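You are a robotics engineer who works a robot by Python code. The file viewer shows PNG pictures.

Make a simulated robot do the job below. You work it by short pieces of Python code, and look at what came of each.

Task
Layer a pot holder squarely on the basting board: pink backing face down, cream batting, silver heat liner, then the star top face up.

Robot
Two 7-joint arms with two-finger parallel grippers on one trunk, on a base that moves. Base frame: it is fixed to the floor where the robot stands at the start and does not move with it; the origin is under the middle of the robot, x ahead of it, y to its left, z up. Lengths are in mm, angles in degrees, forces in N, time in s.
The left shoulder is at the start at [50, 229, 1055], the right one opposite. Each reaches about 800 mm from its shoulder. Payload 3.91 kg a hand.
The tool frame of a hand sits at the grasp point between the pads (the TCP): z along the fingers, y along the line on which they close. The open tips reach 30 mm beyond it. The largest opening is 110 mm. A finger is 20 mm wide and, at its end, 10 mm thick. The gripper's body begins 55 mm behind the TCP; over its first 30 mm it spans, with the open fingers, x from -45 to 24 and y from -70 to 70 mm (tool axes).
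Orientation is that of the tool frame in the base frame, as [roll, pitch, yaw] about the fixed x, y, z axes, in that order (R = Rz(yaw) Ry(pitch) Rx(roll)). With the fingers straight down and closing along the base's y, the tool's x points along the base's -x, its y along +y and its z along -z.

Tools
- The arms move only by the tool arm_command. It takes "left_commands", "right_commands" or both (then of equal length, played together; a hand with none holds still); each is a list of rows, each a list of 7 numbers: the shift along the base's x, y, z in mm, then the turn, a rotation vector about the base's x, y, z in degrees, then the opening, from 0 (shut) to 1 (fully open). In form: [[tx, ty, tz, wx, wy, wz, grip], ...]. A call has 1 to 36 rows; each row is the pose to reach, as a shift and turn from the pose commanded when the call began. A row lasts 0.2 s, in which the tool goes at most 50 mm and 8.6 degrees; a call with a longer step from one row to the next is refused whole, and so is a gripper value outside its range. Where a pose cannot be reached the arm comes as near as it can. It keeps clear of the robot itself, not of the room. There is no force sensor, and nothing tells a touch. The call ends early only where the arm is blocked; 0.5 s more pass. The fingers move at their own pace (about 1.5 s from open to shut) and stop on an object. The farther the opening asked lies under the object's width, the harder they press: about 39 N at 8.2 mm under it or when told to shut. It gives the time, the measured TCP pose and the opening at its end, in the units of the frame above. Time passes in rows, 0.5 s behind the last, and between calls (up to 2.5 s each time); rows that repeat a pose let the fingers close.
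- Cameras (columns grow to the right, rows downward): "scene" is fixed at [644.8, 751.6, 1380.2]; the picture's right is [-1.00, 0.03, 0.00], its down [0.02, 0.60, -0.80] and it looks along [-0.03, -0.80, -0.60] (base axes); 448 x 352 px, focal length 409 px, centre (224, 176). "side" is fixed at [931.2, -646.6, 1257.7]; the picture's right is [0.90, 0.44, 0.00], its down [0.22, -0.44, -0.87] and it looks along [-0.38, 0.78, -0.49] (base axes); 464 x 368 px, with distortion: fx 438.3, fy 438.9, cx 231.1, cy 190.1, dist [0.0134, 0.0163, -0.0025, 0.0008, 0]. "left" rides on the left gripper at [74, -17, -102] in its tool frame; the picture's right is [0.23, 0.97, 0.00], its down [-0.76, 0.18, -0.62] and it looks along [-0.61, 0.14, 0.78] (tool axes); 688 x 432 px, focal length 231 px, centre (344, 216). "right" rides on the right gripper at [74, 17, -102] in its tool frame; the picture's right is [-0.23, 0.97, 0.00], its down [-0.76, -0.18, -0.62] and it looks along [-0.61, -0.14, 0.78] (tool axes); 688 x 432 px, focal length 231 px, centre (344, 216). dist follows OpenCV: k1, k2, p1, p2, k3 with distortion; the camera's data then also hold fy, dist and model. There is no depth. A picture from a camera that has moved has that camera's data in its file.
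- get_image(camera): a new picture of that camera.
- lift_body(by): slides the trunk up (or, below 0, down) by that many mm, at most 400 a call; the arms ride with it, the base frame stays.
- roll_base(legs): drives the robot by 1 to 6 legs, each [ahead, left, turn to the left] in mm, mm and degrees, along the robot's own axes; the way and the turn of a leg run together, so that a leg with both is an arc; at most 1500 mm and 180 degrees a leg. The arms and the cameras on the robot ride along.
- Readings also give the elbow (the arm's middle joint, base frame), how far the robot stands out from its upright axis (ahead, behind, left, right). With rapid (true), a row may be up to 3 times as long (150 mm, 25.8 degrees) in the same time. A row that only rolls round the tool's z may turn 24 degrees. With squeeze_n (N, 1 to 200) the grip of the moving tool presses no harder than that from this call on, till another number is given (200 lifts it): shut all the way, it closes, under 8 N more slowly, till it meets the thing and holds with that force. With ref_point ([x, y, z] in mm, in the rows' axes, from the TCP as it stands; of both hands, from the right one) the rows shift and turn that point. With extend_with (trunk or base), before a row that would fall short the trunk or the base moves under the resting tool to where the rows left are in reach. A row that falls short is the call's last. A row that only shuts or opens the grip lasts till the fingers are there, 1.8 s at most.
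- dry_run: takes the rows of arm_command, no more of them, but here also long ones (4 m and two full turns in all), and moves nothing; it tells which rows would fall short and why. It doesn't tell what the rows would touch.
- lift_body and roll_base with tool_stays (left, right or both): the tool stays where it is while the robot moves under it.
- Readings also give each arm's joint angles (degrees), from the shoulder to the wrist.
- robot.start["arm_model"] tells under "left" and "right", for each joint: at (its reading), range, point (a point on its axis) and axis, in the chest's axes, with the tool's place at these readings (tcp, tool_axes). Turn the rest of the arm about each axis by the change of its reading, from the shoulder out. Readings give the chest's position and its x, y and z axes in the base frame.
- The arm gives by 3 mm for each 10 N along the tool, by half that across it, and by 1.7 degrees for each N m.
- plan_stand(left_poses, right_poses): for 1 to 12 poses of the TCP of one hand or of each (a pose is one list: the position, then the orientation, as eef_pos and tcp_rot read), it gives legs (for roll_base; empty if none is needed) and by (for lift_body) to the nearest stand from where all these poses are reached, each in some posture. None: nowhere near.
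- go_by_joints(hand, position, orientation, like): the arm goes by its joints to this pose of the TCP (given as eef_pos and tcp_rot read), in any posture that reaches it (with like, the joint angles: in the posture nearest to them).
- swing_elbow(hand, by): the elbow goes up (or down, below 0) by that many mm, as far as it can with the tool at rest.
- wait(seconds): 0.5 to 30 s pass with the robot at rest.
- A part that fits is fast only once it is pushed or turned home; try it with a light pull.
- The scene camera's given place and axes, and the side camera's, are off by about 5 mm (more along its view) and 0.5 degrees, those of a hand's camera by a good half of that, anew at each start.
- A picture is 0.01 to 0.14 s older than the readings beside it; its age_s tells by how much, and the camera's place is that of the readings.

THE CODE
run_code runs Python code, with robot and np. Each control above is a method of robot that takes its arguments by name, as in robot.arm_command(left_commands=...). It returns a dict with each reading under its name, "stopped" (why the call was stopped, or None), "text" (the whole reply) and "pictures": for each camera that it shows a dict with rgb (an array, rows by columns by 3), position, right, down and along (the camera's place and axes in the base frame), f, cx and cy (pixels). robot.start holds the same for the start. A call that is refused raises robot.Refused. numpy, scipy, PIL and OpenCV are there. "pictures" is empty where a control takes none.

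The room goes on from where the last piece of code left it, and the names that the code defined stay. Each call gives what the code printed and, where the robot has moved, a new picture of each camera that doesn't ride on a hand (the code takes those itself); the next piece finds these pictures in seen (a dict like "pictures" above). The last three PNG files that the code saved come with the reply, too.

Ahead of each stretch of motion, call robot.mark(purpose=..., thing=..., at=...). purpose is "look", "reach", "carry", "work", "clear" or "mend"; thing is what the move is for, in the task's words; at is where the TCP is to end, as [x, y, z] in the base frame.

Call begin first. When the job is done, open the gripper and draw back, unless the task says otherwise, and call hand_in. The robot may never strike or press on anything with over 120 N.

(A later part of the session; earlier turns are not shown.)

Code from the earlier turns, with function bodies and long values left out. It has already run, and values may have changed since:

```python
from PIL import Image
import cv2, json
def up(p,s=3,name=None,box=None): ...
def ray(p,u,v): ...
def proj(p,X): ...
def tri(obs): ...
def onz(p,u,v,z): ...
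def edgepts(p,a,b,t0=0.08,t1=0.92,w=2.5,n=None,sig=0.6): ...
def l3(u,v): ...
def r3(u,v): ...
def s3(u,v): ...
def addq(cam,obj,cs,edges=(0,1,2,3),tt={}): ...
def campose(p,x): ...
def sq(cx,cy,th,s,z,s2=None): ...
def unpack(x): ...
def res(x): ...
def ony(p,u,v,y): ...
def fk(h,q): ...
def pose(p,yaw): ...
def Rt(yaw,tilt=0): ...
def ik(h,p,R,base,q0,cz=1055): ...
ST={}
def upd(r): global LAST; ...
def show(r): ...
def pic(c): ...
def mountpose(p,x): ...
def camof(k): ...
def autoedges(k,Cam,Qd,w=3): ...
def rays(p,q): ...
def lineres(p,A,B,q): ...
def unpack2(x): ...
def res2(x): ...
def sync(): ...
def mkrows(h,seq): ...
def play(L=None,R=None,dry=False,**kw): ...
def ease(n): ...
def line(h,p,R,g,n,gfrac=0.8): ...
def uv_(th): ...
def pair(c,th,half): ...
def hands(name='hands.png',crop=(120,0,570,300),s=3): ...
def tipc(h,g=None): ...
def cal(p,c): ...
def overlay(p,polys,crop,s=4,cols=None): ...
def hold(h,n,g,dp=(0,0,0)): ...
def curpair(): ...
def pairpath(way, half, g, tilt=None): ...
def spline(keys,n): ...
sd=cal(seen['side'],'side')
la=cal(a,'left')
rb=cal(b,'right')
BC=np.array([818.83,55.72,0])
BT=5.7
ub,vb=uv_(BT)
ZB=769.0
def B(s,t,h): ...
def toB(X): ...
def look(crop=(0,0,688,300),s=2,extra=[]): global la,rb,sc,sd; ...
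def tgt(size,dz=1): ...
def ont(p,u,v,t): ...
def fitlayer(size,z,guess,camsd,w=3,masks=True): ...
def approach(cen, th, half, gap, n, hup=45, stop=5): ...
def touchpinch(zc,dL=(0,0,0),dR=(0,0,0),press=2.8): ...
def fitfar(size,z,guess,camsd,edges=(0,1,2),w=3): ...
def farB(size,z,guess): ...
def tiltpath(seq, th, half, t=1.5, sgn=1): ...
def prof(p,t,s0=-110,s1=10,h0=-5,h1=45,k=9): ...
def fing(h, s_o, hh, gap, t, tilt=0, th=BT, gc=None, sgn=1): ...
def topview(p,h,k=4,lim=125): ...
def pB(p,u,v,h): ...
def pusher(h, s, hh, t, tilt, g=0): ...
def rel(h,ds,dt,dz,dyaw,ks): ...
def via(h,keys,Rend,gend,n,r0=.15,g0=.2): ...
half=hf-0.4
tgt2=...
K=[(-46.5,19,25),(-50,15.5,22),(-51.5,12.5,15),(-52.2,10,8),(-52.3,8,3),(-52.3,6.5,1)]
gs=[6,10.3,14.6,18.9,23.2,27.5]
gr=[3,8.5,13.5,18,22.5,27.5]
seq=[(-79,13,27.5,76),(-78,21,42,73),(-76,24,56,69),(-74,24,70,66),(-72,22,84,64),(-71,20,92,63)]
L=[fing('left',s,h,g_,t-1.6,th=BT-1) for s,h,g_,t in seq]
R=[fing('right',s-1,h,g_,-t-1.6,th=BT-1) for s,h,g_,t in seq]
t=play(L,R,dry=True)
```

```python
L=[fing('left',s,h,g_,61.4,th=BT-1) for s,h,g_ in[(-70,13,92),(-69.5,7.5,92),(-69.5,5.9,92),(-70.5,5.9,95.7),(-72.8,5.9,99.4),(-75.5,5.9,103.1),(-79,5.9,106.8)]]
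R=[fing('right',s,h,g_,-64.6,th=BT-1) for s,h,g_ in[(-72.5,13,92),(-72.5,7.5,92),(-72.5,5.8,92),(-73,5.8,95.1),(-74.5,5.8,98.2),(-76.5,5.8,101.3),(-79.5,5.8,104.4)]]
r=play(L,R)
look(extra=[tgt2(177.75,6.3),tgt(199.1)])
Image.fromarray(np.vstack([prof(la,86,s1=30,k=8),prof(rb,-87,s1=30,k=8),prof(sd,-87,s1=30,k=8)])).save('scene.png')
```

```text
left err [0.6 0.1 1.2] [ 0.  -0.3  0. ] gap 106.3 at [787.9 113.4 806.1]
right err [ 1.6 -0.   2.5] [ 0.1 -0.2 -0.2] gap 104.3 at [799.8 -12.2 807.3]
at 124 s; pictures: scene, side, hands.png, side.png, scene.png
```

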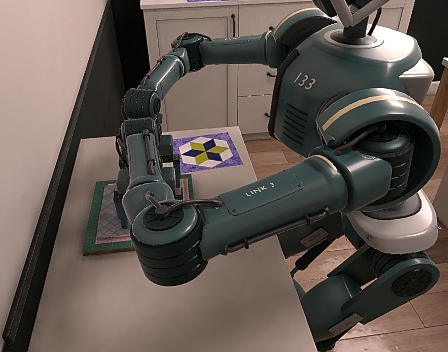

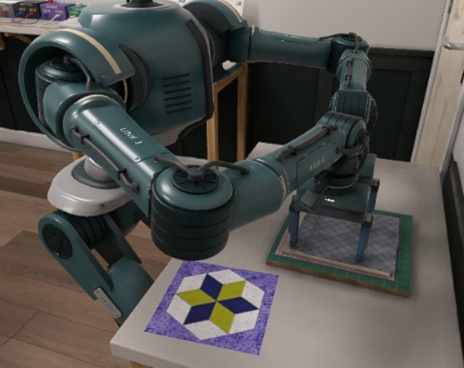

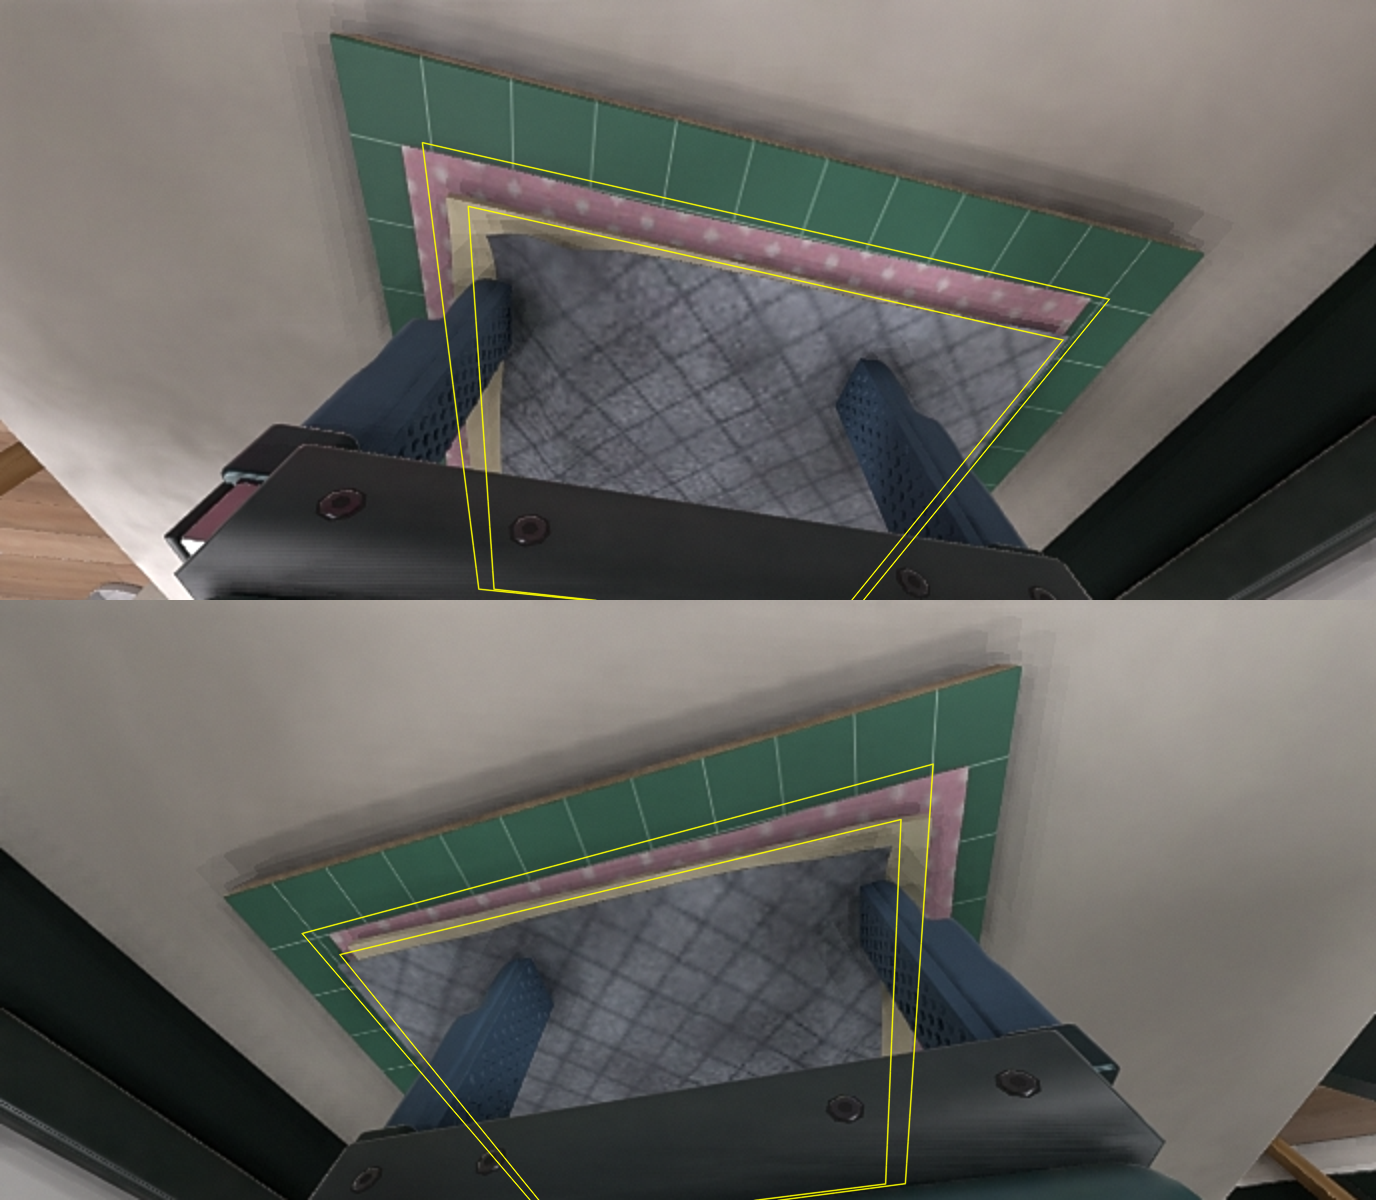

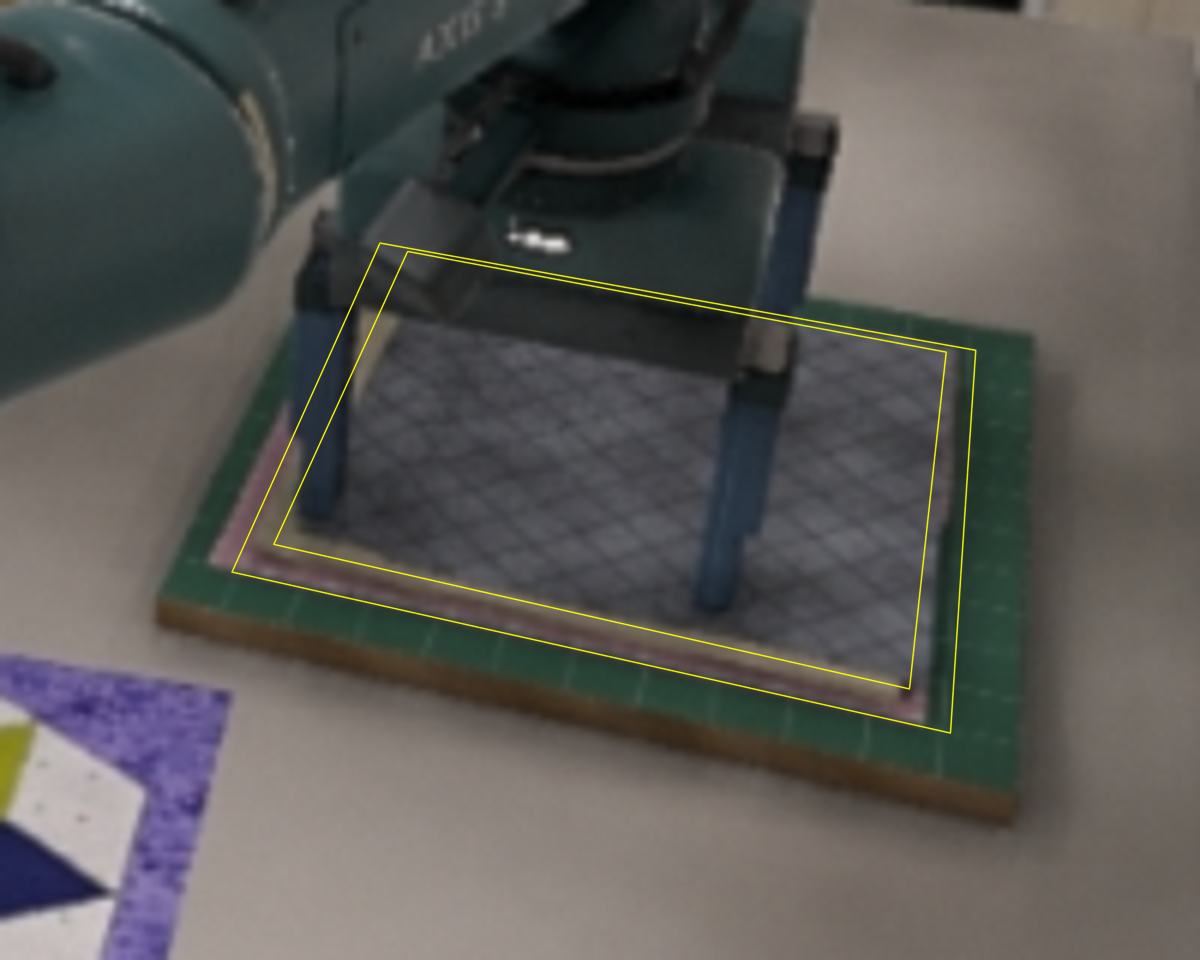

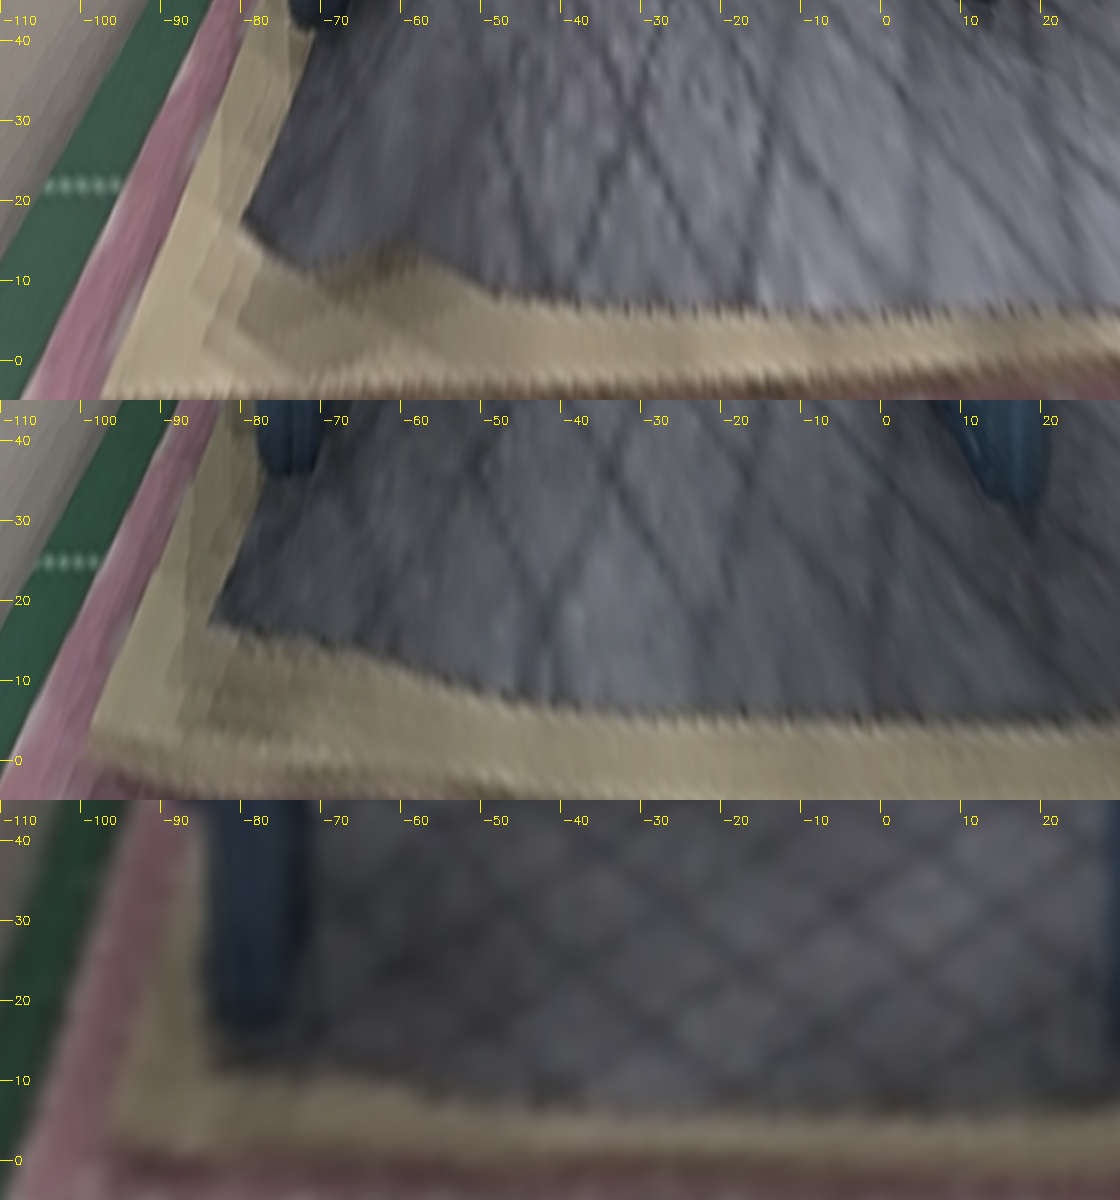

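```python
print('silver fl',pB(la,1062/2,338/2,6.3),'nl',pB(la,487/2,236/2,9),'nr',pB(rb,890/2,248/2,9),'fr side',pB(sd,240+915/6,160+676/6,6.3))
print('pink nl',pB(la,402/2,146/2,1),'fl',pB(la,1090/2,298/2,1),'nr',pB(rb,968/2,168/2,1),'fr',pB(rb,330/2,335/2,1))
print('cream nl',pB(la,448/2,198/2,6),'nr',pB(rb,930/2,214/2,6),'fr',pB(rb,352/2,349/2,5.3))
r=play(rel('left',-7,-1.2,0,0,ease(3)),rel('right',-7,-1.2,0,0,ease(3)))
look(extra=[tgt2(177.75,6.3,(-4,-1.8,-.8)),tgt(199.1)])
Image.fromarray(np.hstack([topview(la,5,3),topview(rb,5,3)])).save('scene.png')
```

```text
silver fl [89.2 86.8] nl [-82.6  82.9] nr [-86.3 -83.3] fr side [ 88.9 -85.3]
pink nl [-104.6   97.8] fl [93.4 98.7] nr [-108.5  -96.3] fr [ 90.9 -96.8]
cream nl [-92.8  89.3] nr [-97.6 -88.7] fr [ 83.4 -91.9]
left err [ 1.8 -1.2  1.9] [ 0.  -0.3  0. ] gap 106.4 at [782.3 110.3 806.8]
right err [2.5 0.6 2.5] [ 0.2 -0.2  0.1] gap 104.3 at [793.8 -13.5 807.3]
at 125 s; pictures: scene, side, hands.png, side.png, scene.png
```

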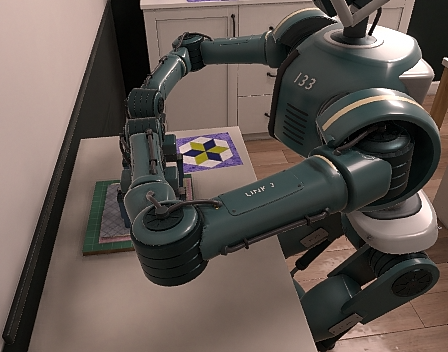

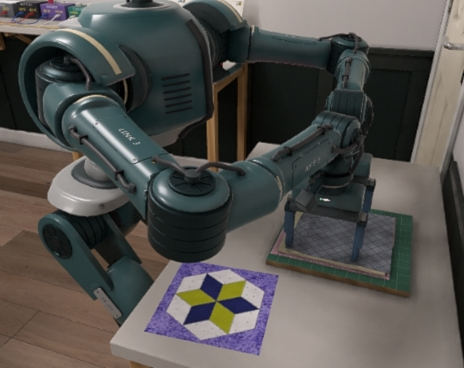

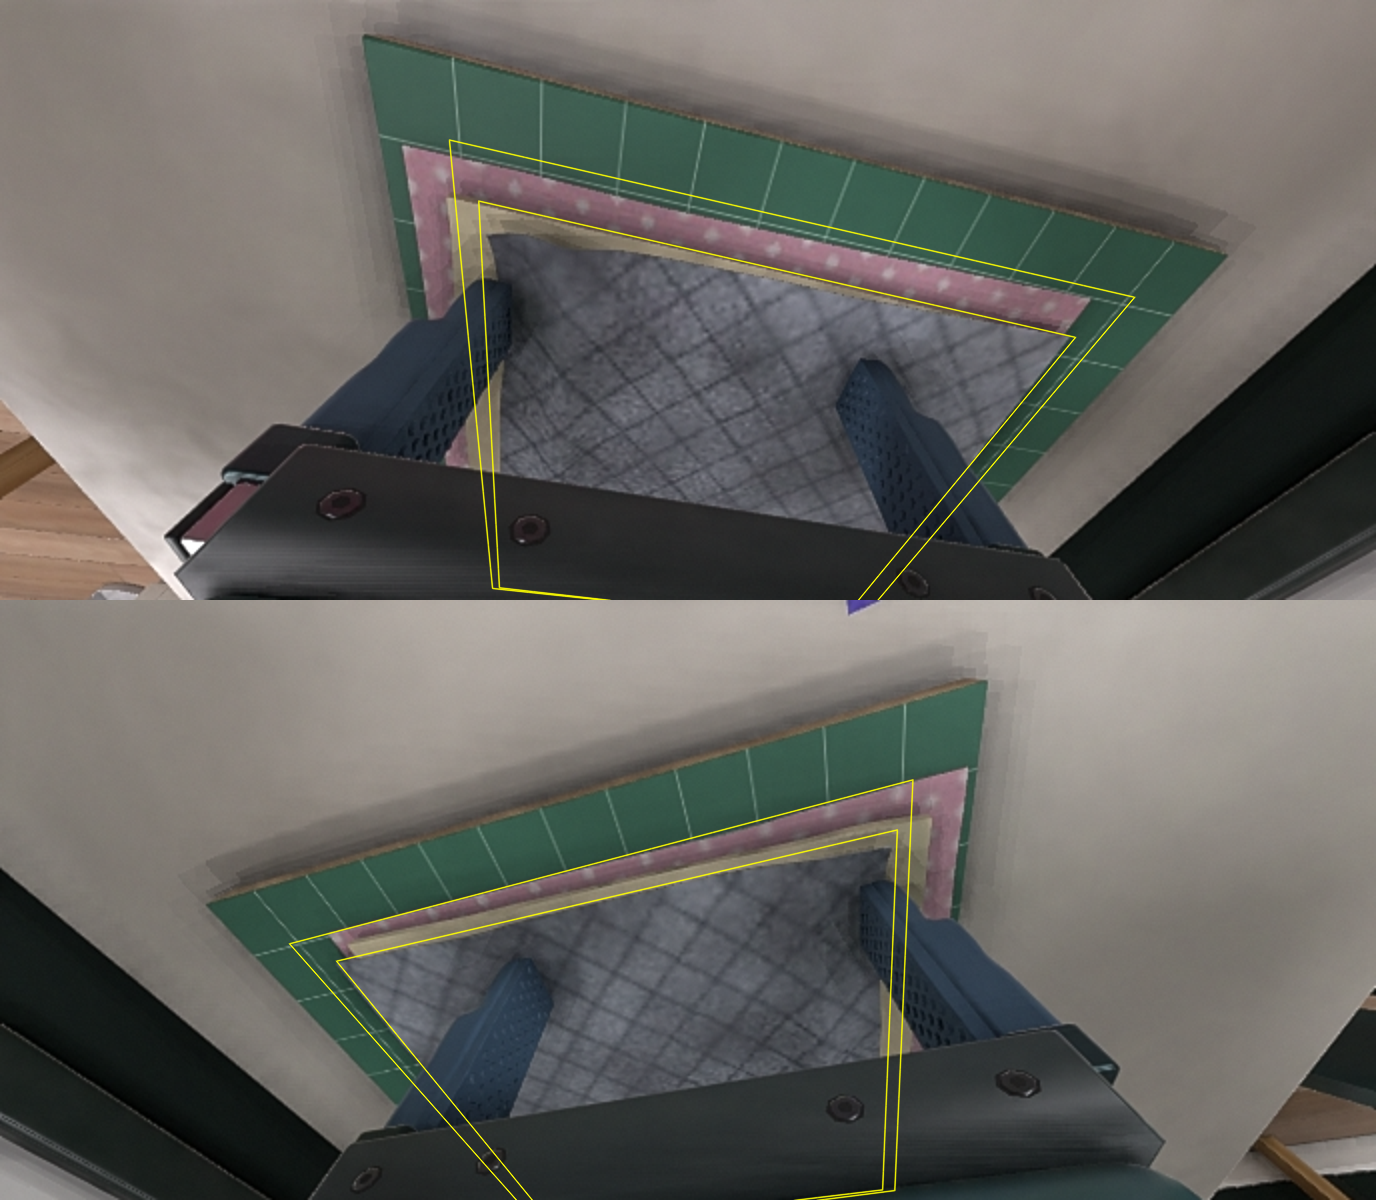

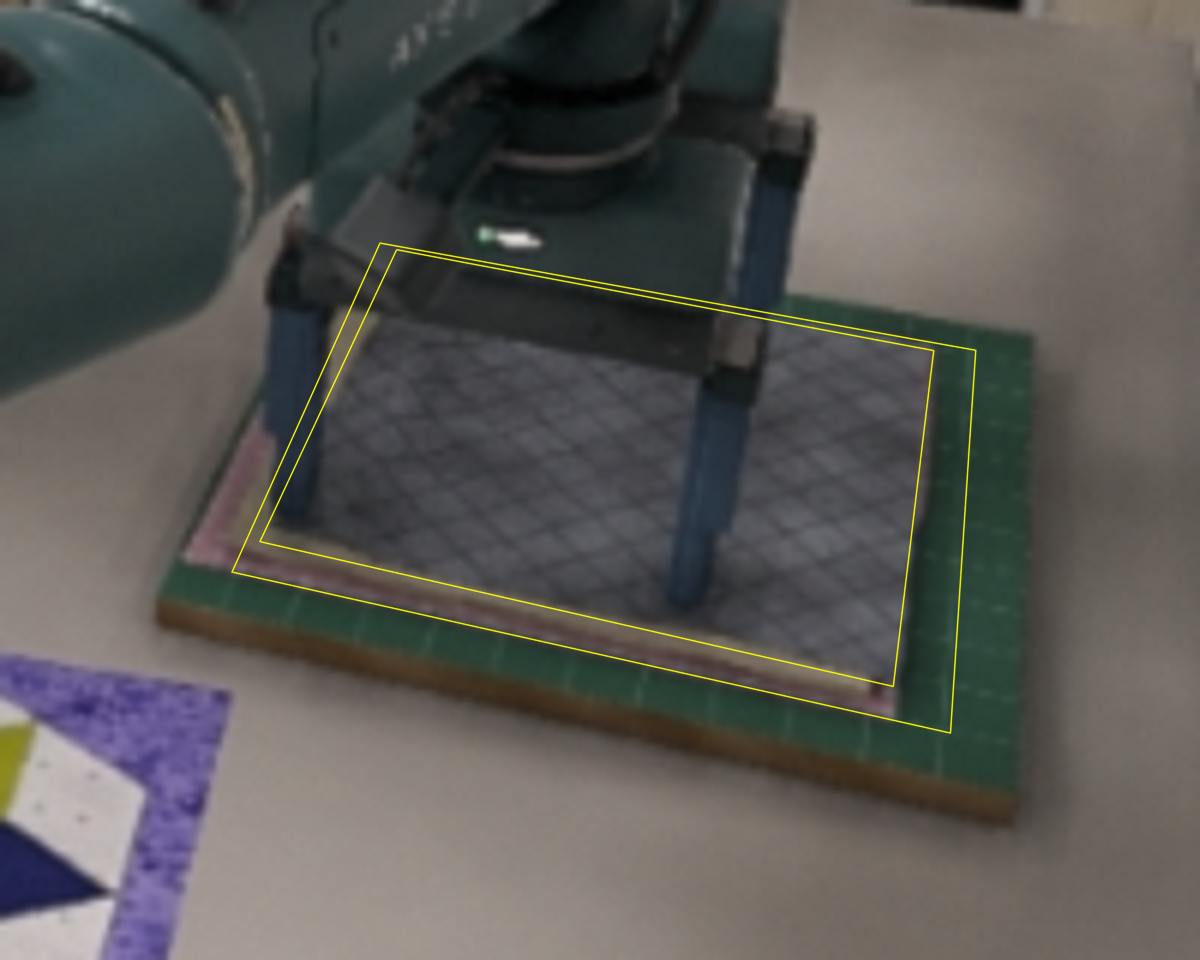

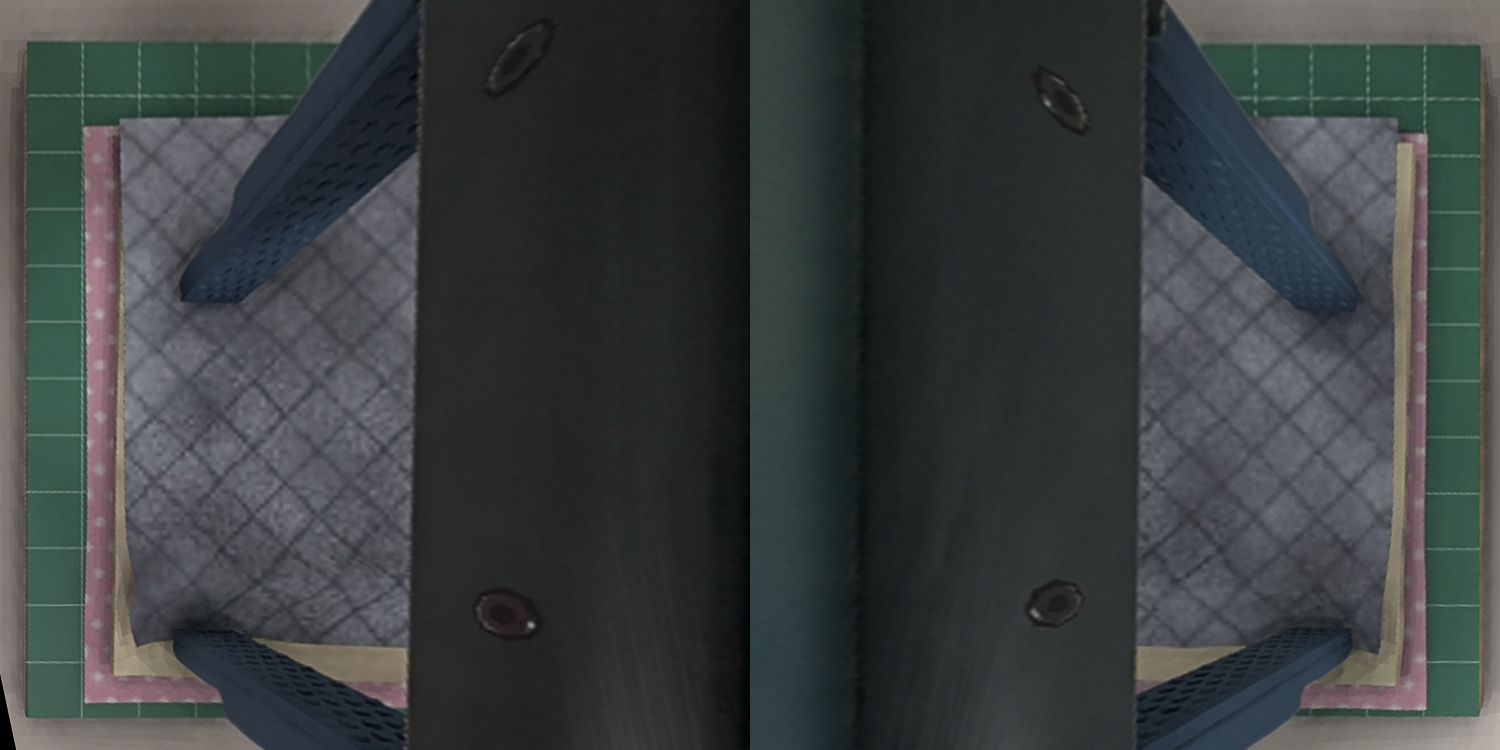

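```python
r=play(rel('left',13.3,.8,0,.7,ease(4)),rel('right',15,.8,0,.7,ease(4)))
look(extra=[tgt2(177.75,6.3),tgt(199.1)])
def grid(im,k,lim=125):
    im=im.copy()
    for x in range(-120,121,20):
        c=int((lim-x)*k);cv2.line(im,(c,0),(c,10),(255,255,0),1);cv2.putText(im,str(x),(c+2,20),0,.4,(255,255,0))
        cv2.line(im,(0,c),(10,c),(255,255,0),1);cv2.putText(im,str(x),(12,c+4),0,.4,(255,255,0))
    return im
Image.fromarray(np.hstack([grid(topview(la,5,5),5)[:,:500],grid(topview(rb,5,5),5)[:,750:]])).save('scene.png')
```

```text
left err [-0.4 -0.1  2.5] [ 0.  -0.1  0.1] gap 106.8 at [793.3 113.5 807.4]
right err [1.6 0.5 2.2] [ 0.2  0.  -0.2] gap 104.3 at [807.8 -11.3 807. ]
at 126 s; pictures: scene, side, hands.png, side.png, scene.png
```

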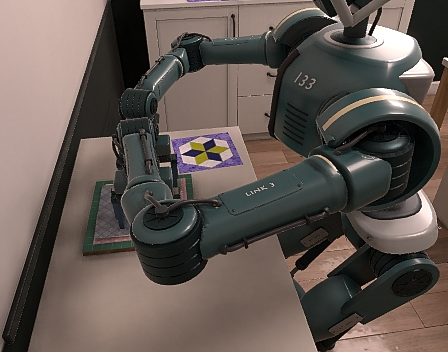

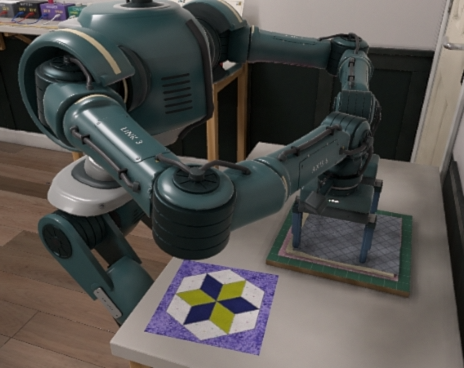

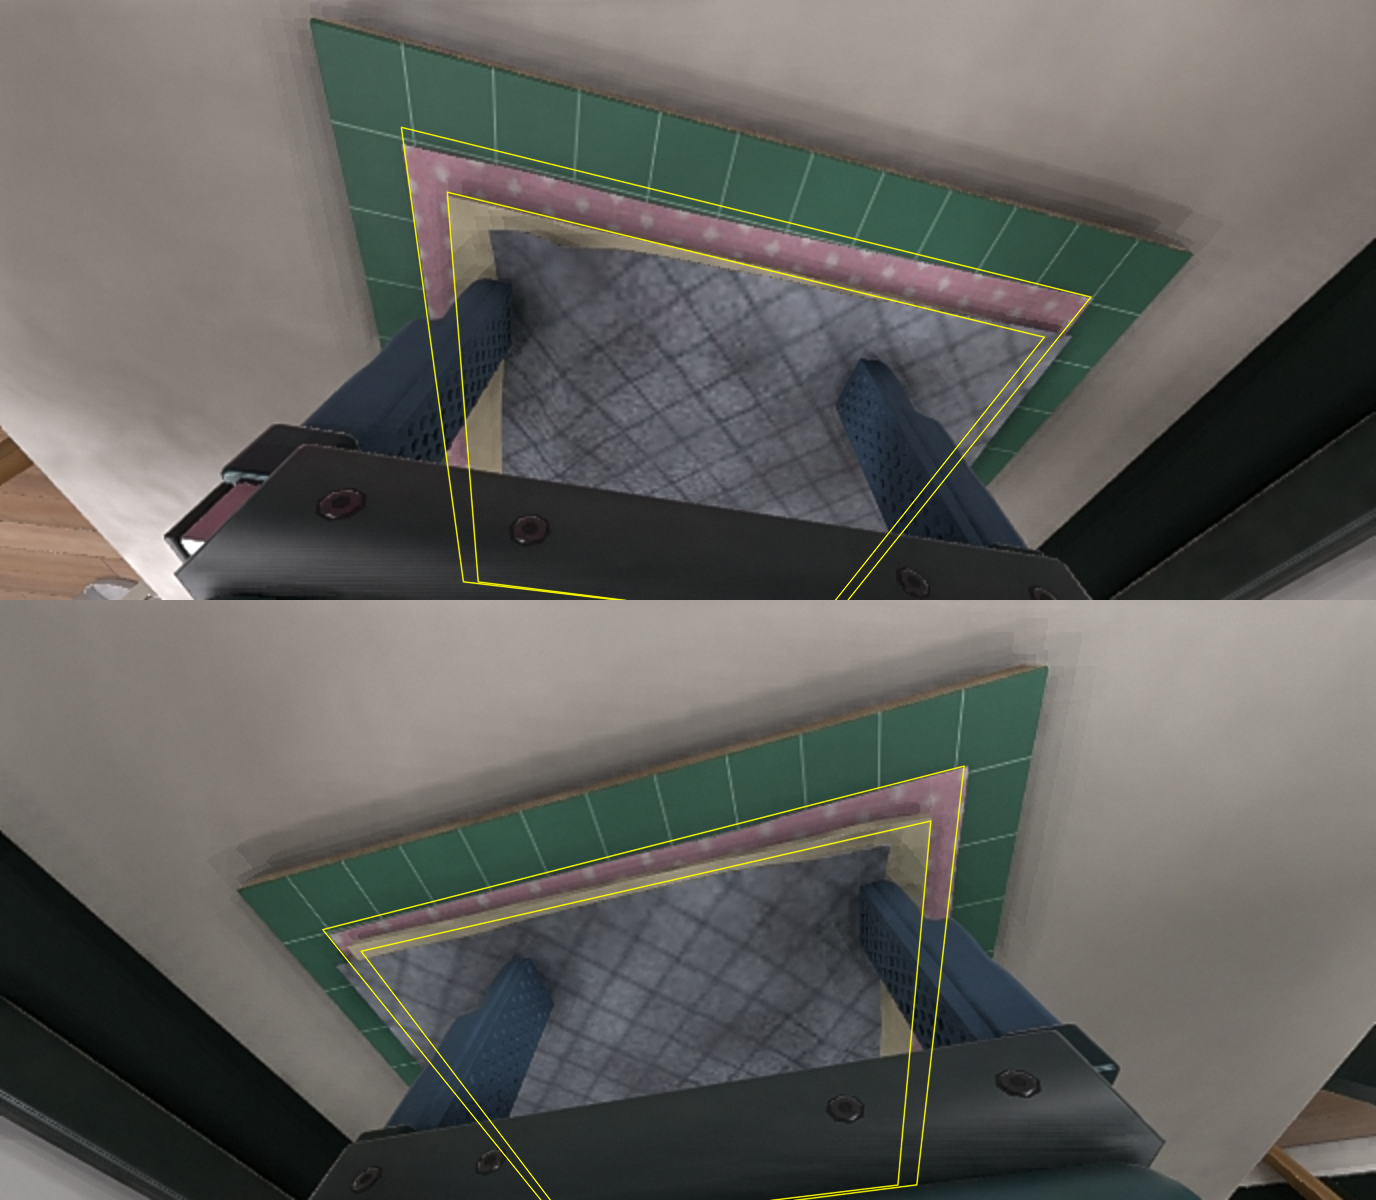

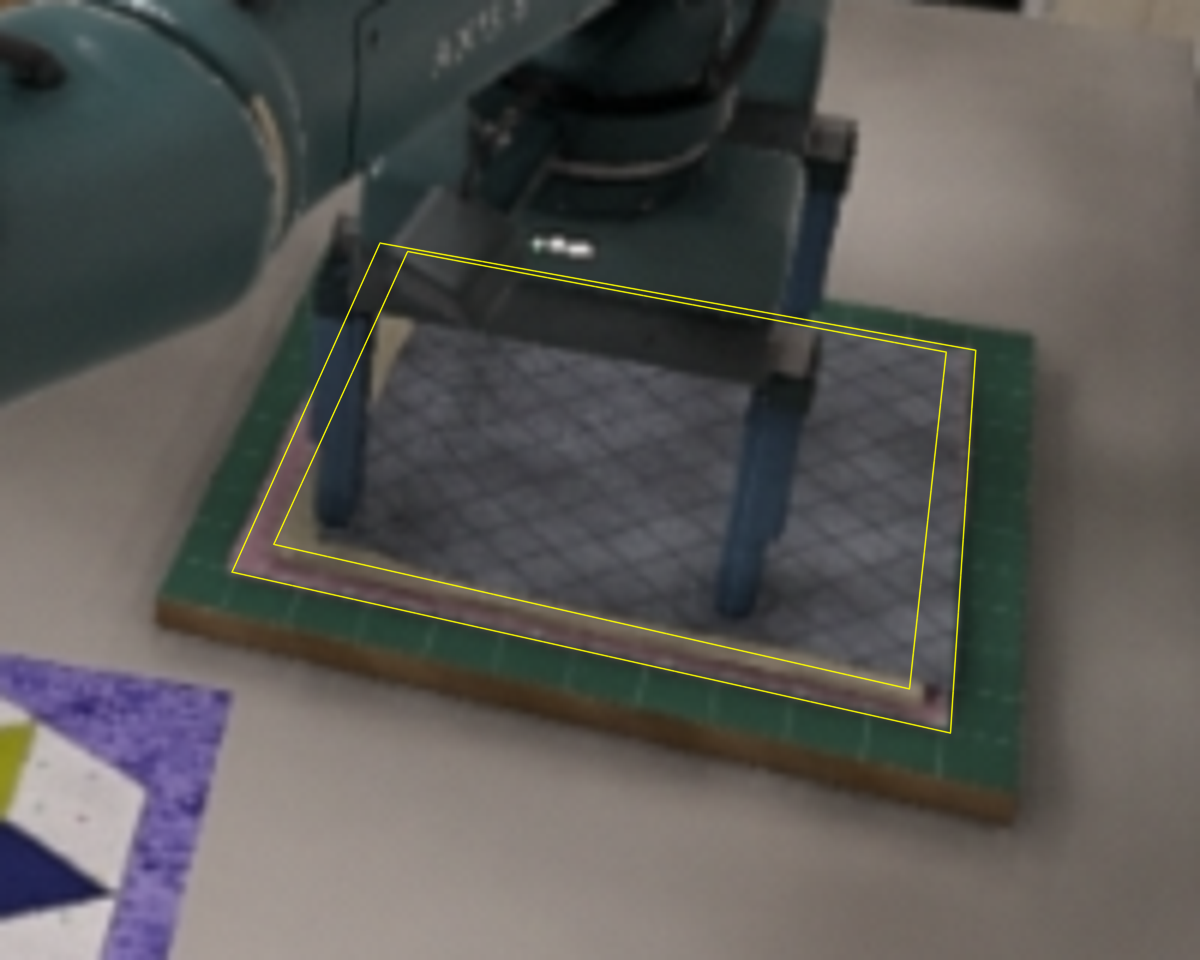

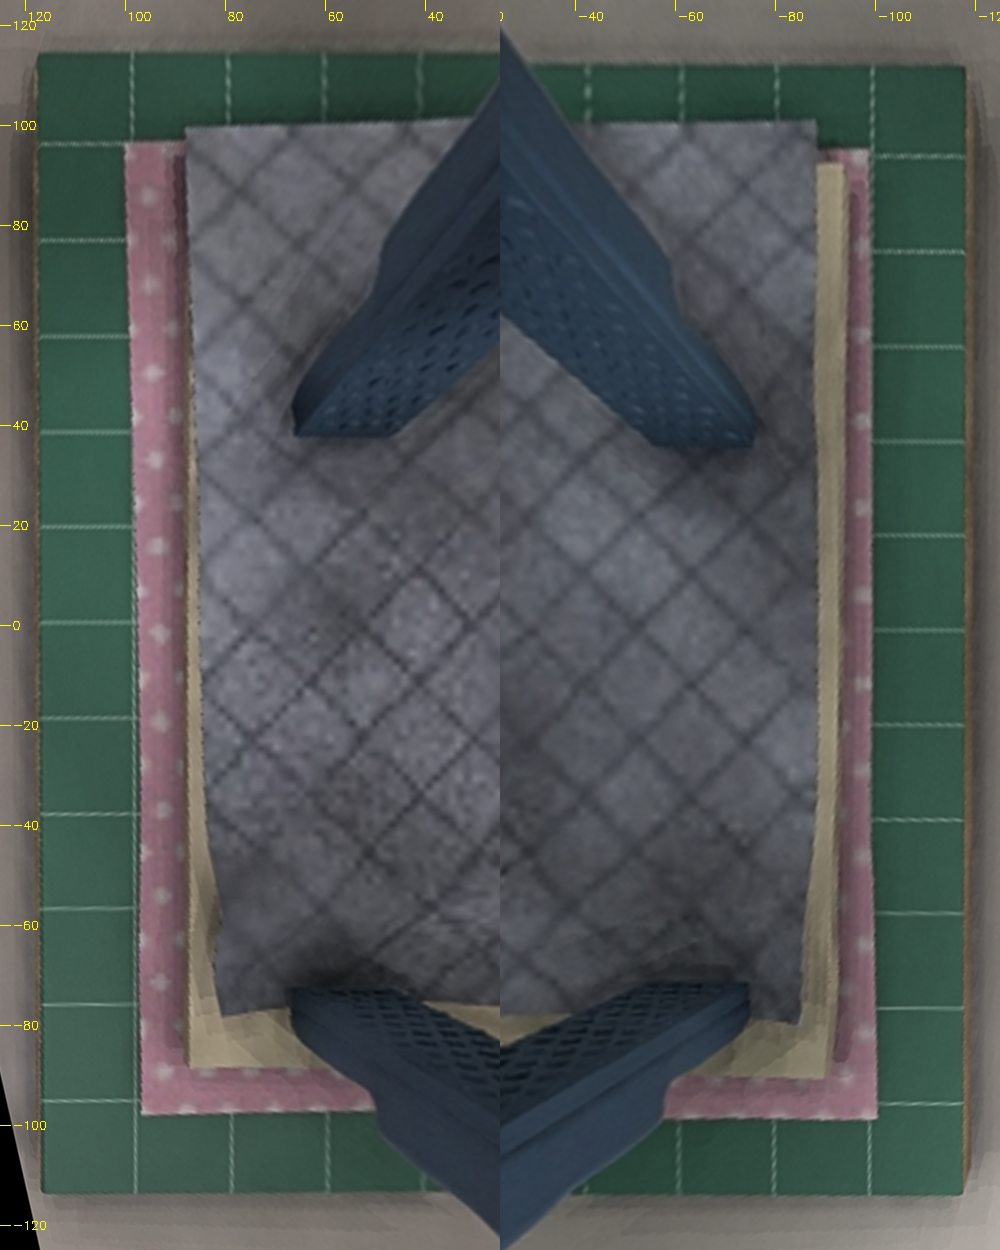

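```python
import inspect
look(crop=(0,0,688,432),s=1.6) if False else look(crop=(0,0,688,432),s=2)
show(LAST)
```

```text
stopped None t 126.3 base [377.5, 51.0, 1.2] chest [376.1, 54.0, 1052.7]
left [793.3, 113.5, 807.4] [179.9, 0.0, 95.5] 106.8 [83.3, 24.3, -92.1, 102.5, 83.0, -86.6, -7.3] [708.6, 402.0, 1018.7]
right [807.8, -11.3, 807.0] [-180.0, 0.2, -84.8] 104.3 [78.9, 28.5, -86.6, 103.0, 80.1, -90.1, -19.7] [711.2, -297.7, 999.3]
at 126 s; pictures: hands.png, side.png, scene.png
```

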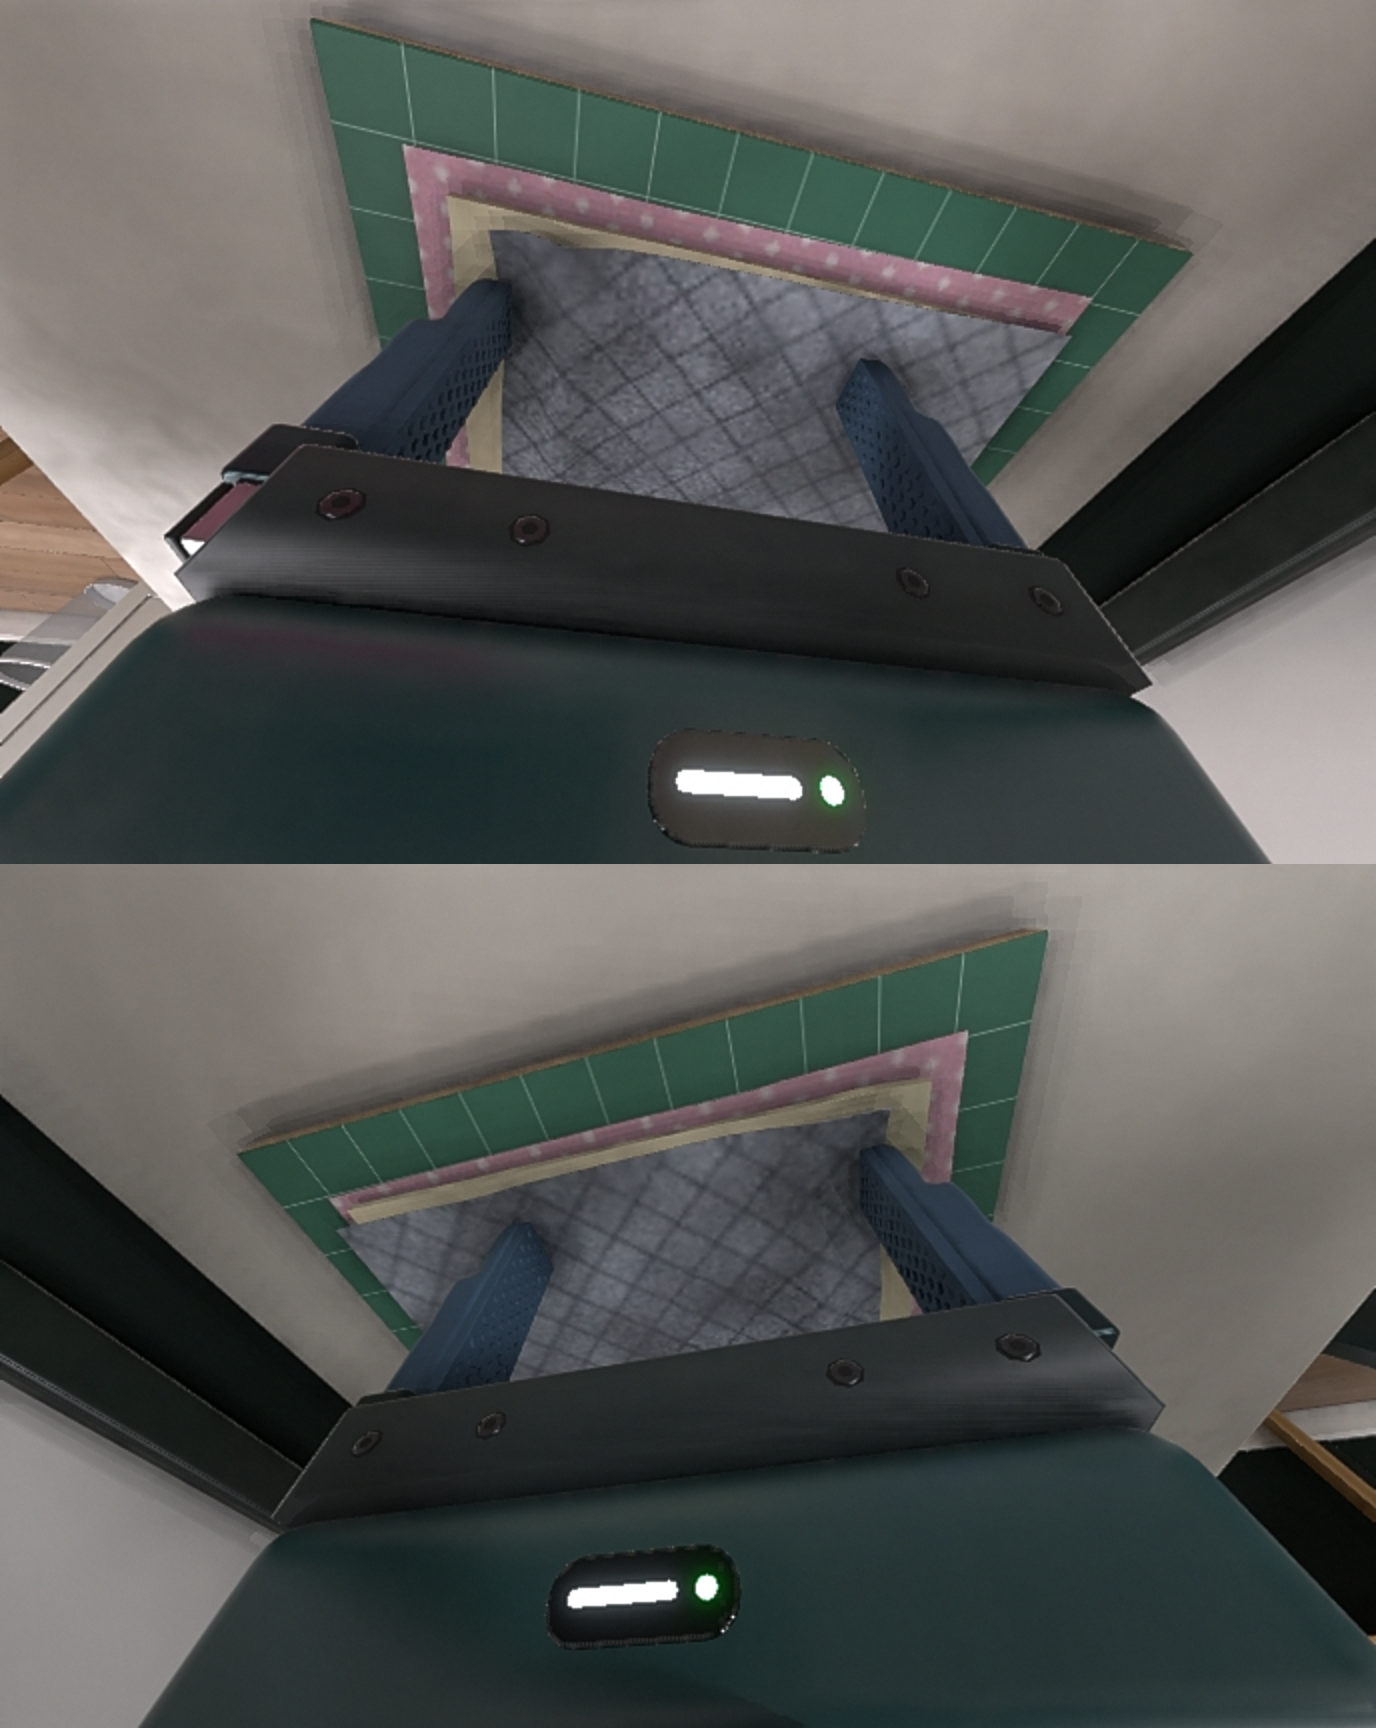

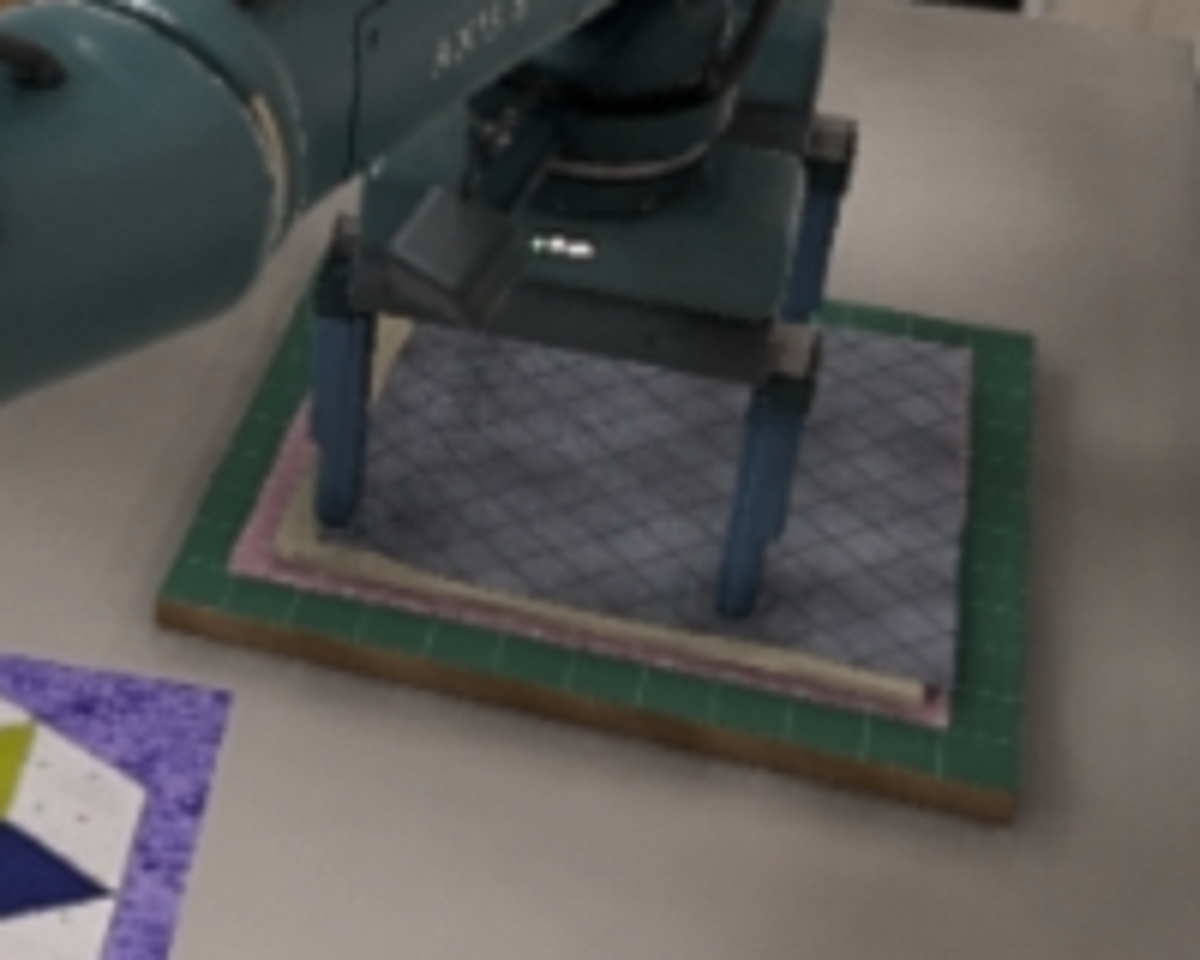

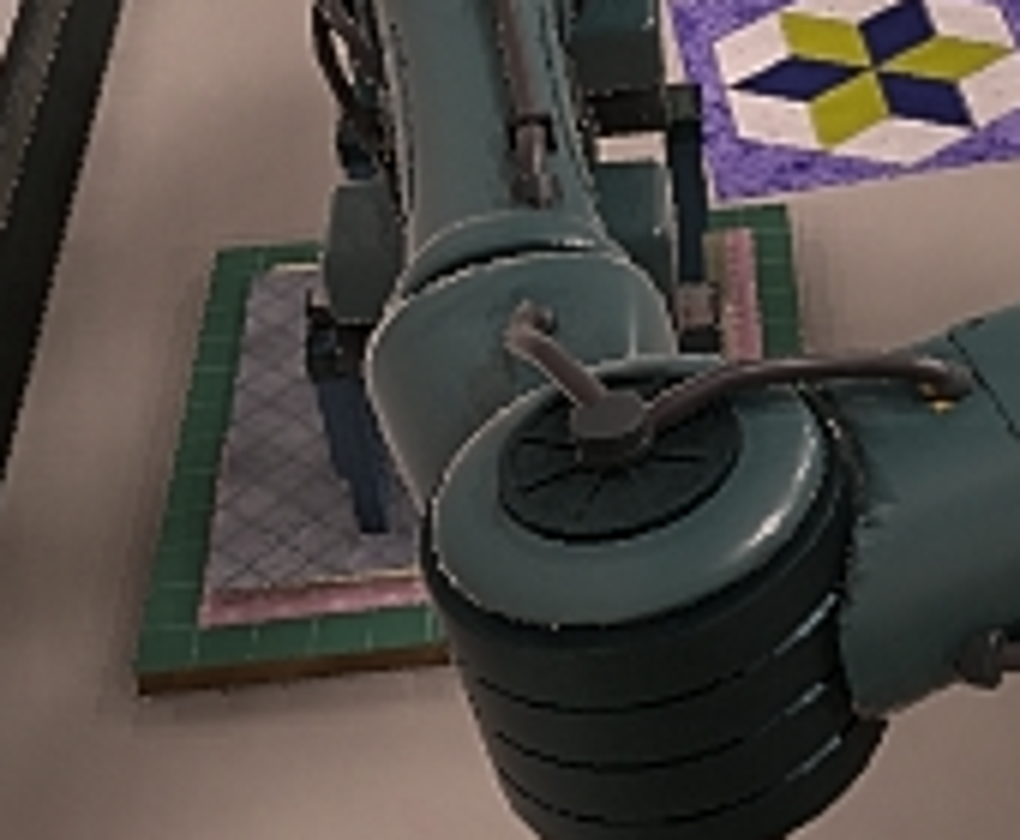

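```python
def face(cam,h,sg,k=12):
    s=ST[h];X_,Z_=np.meshgrid(np.arange(-25,25,1/k),np.arange(-10,40,1/k))
    P=s['p']+X_[...,None]*s['R'][:,0]+sg*s['g']/2*s['R'][:,1]+Z_[...,None]*s['R'][:,2]
    w=proj(cam,P.reshape(-1,3)).reshape(*X_.shape,2).astype(np.float32)-.5
    im=cv2.remap(cam['rgb'],w[...,0].copy(),w[...,1].copy(),cv2.INTER_CUBIC)
    im=np.clip(im.astype(float)*1.8,0,255).astype(np.uint8)
    cv2.rectangle(im,(15*k,0),(35*k,40*k),(255,255,0),1)
    return im
Image.fromarray(np.vstack([np.hstack([face(la,'left',1),face(la,'left',-1)]),np.hstack([face(rb,'right',1),face(rb,'right',-1)])])).save('face.png')
def strip(cam,h,t0,t1,s0=-105,s1=105,k=7):
    S_,T_=np.meshgrid(np.arange(s0,s1,1/k),np.arange(t1,t0,-1/k))
    X=BC+ub*S_[...,None]+vb*T_[...,None]+np.array([0,0,ZB+h])
    w=proj(cam,X.reshape(-1,3)).reshape(*S_.shape,2).astype(np.float32)-.5
    im=cv2.remap(cam['rgb'],w[...,0].copy(),w[...,1].copy(),cv2.INTER_CUBIC)
    for s in range(-100,s1,10):
        cv2.line(im,((s-s0)*k,0),((s-s0)*k,10),(255,255,0),1);cv2.putText(im,str(s),((s-s0)*k+2,22),0,.4,(255,255,0))
    for t in range(t0,t1,5):
        for x in (0,(35-s0)*k): cv2.line(im,(x,(t1-t)*k),(x+12,(t1-t)*k),(255,255,0),1);cv2.putText(im,str(t),(x+14,(t1-t)*k+4),0,.4,(255,255,0))
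    return im
Image.fromarray(np.vstack([strip(la,6,50,120),strip(rb,6,-120,-50)])).save('strips.png')
print(toB(la['position']),toB(rb['position']))
```

```text
[-34.1  127.74 137.11] [ -34.57 -138.22  140.52]
at 126 s; pictures: face.png, strips.png
```

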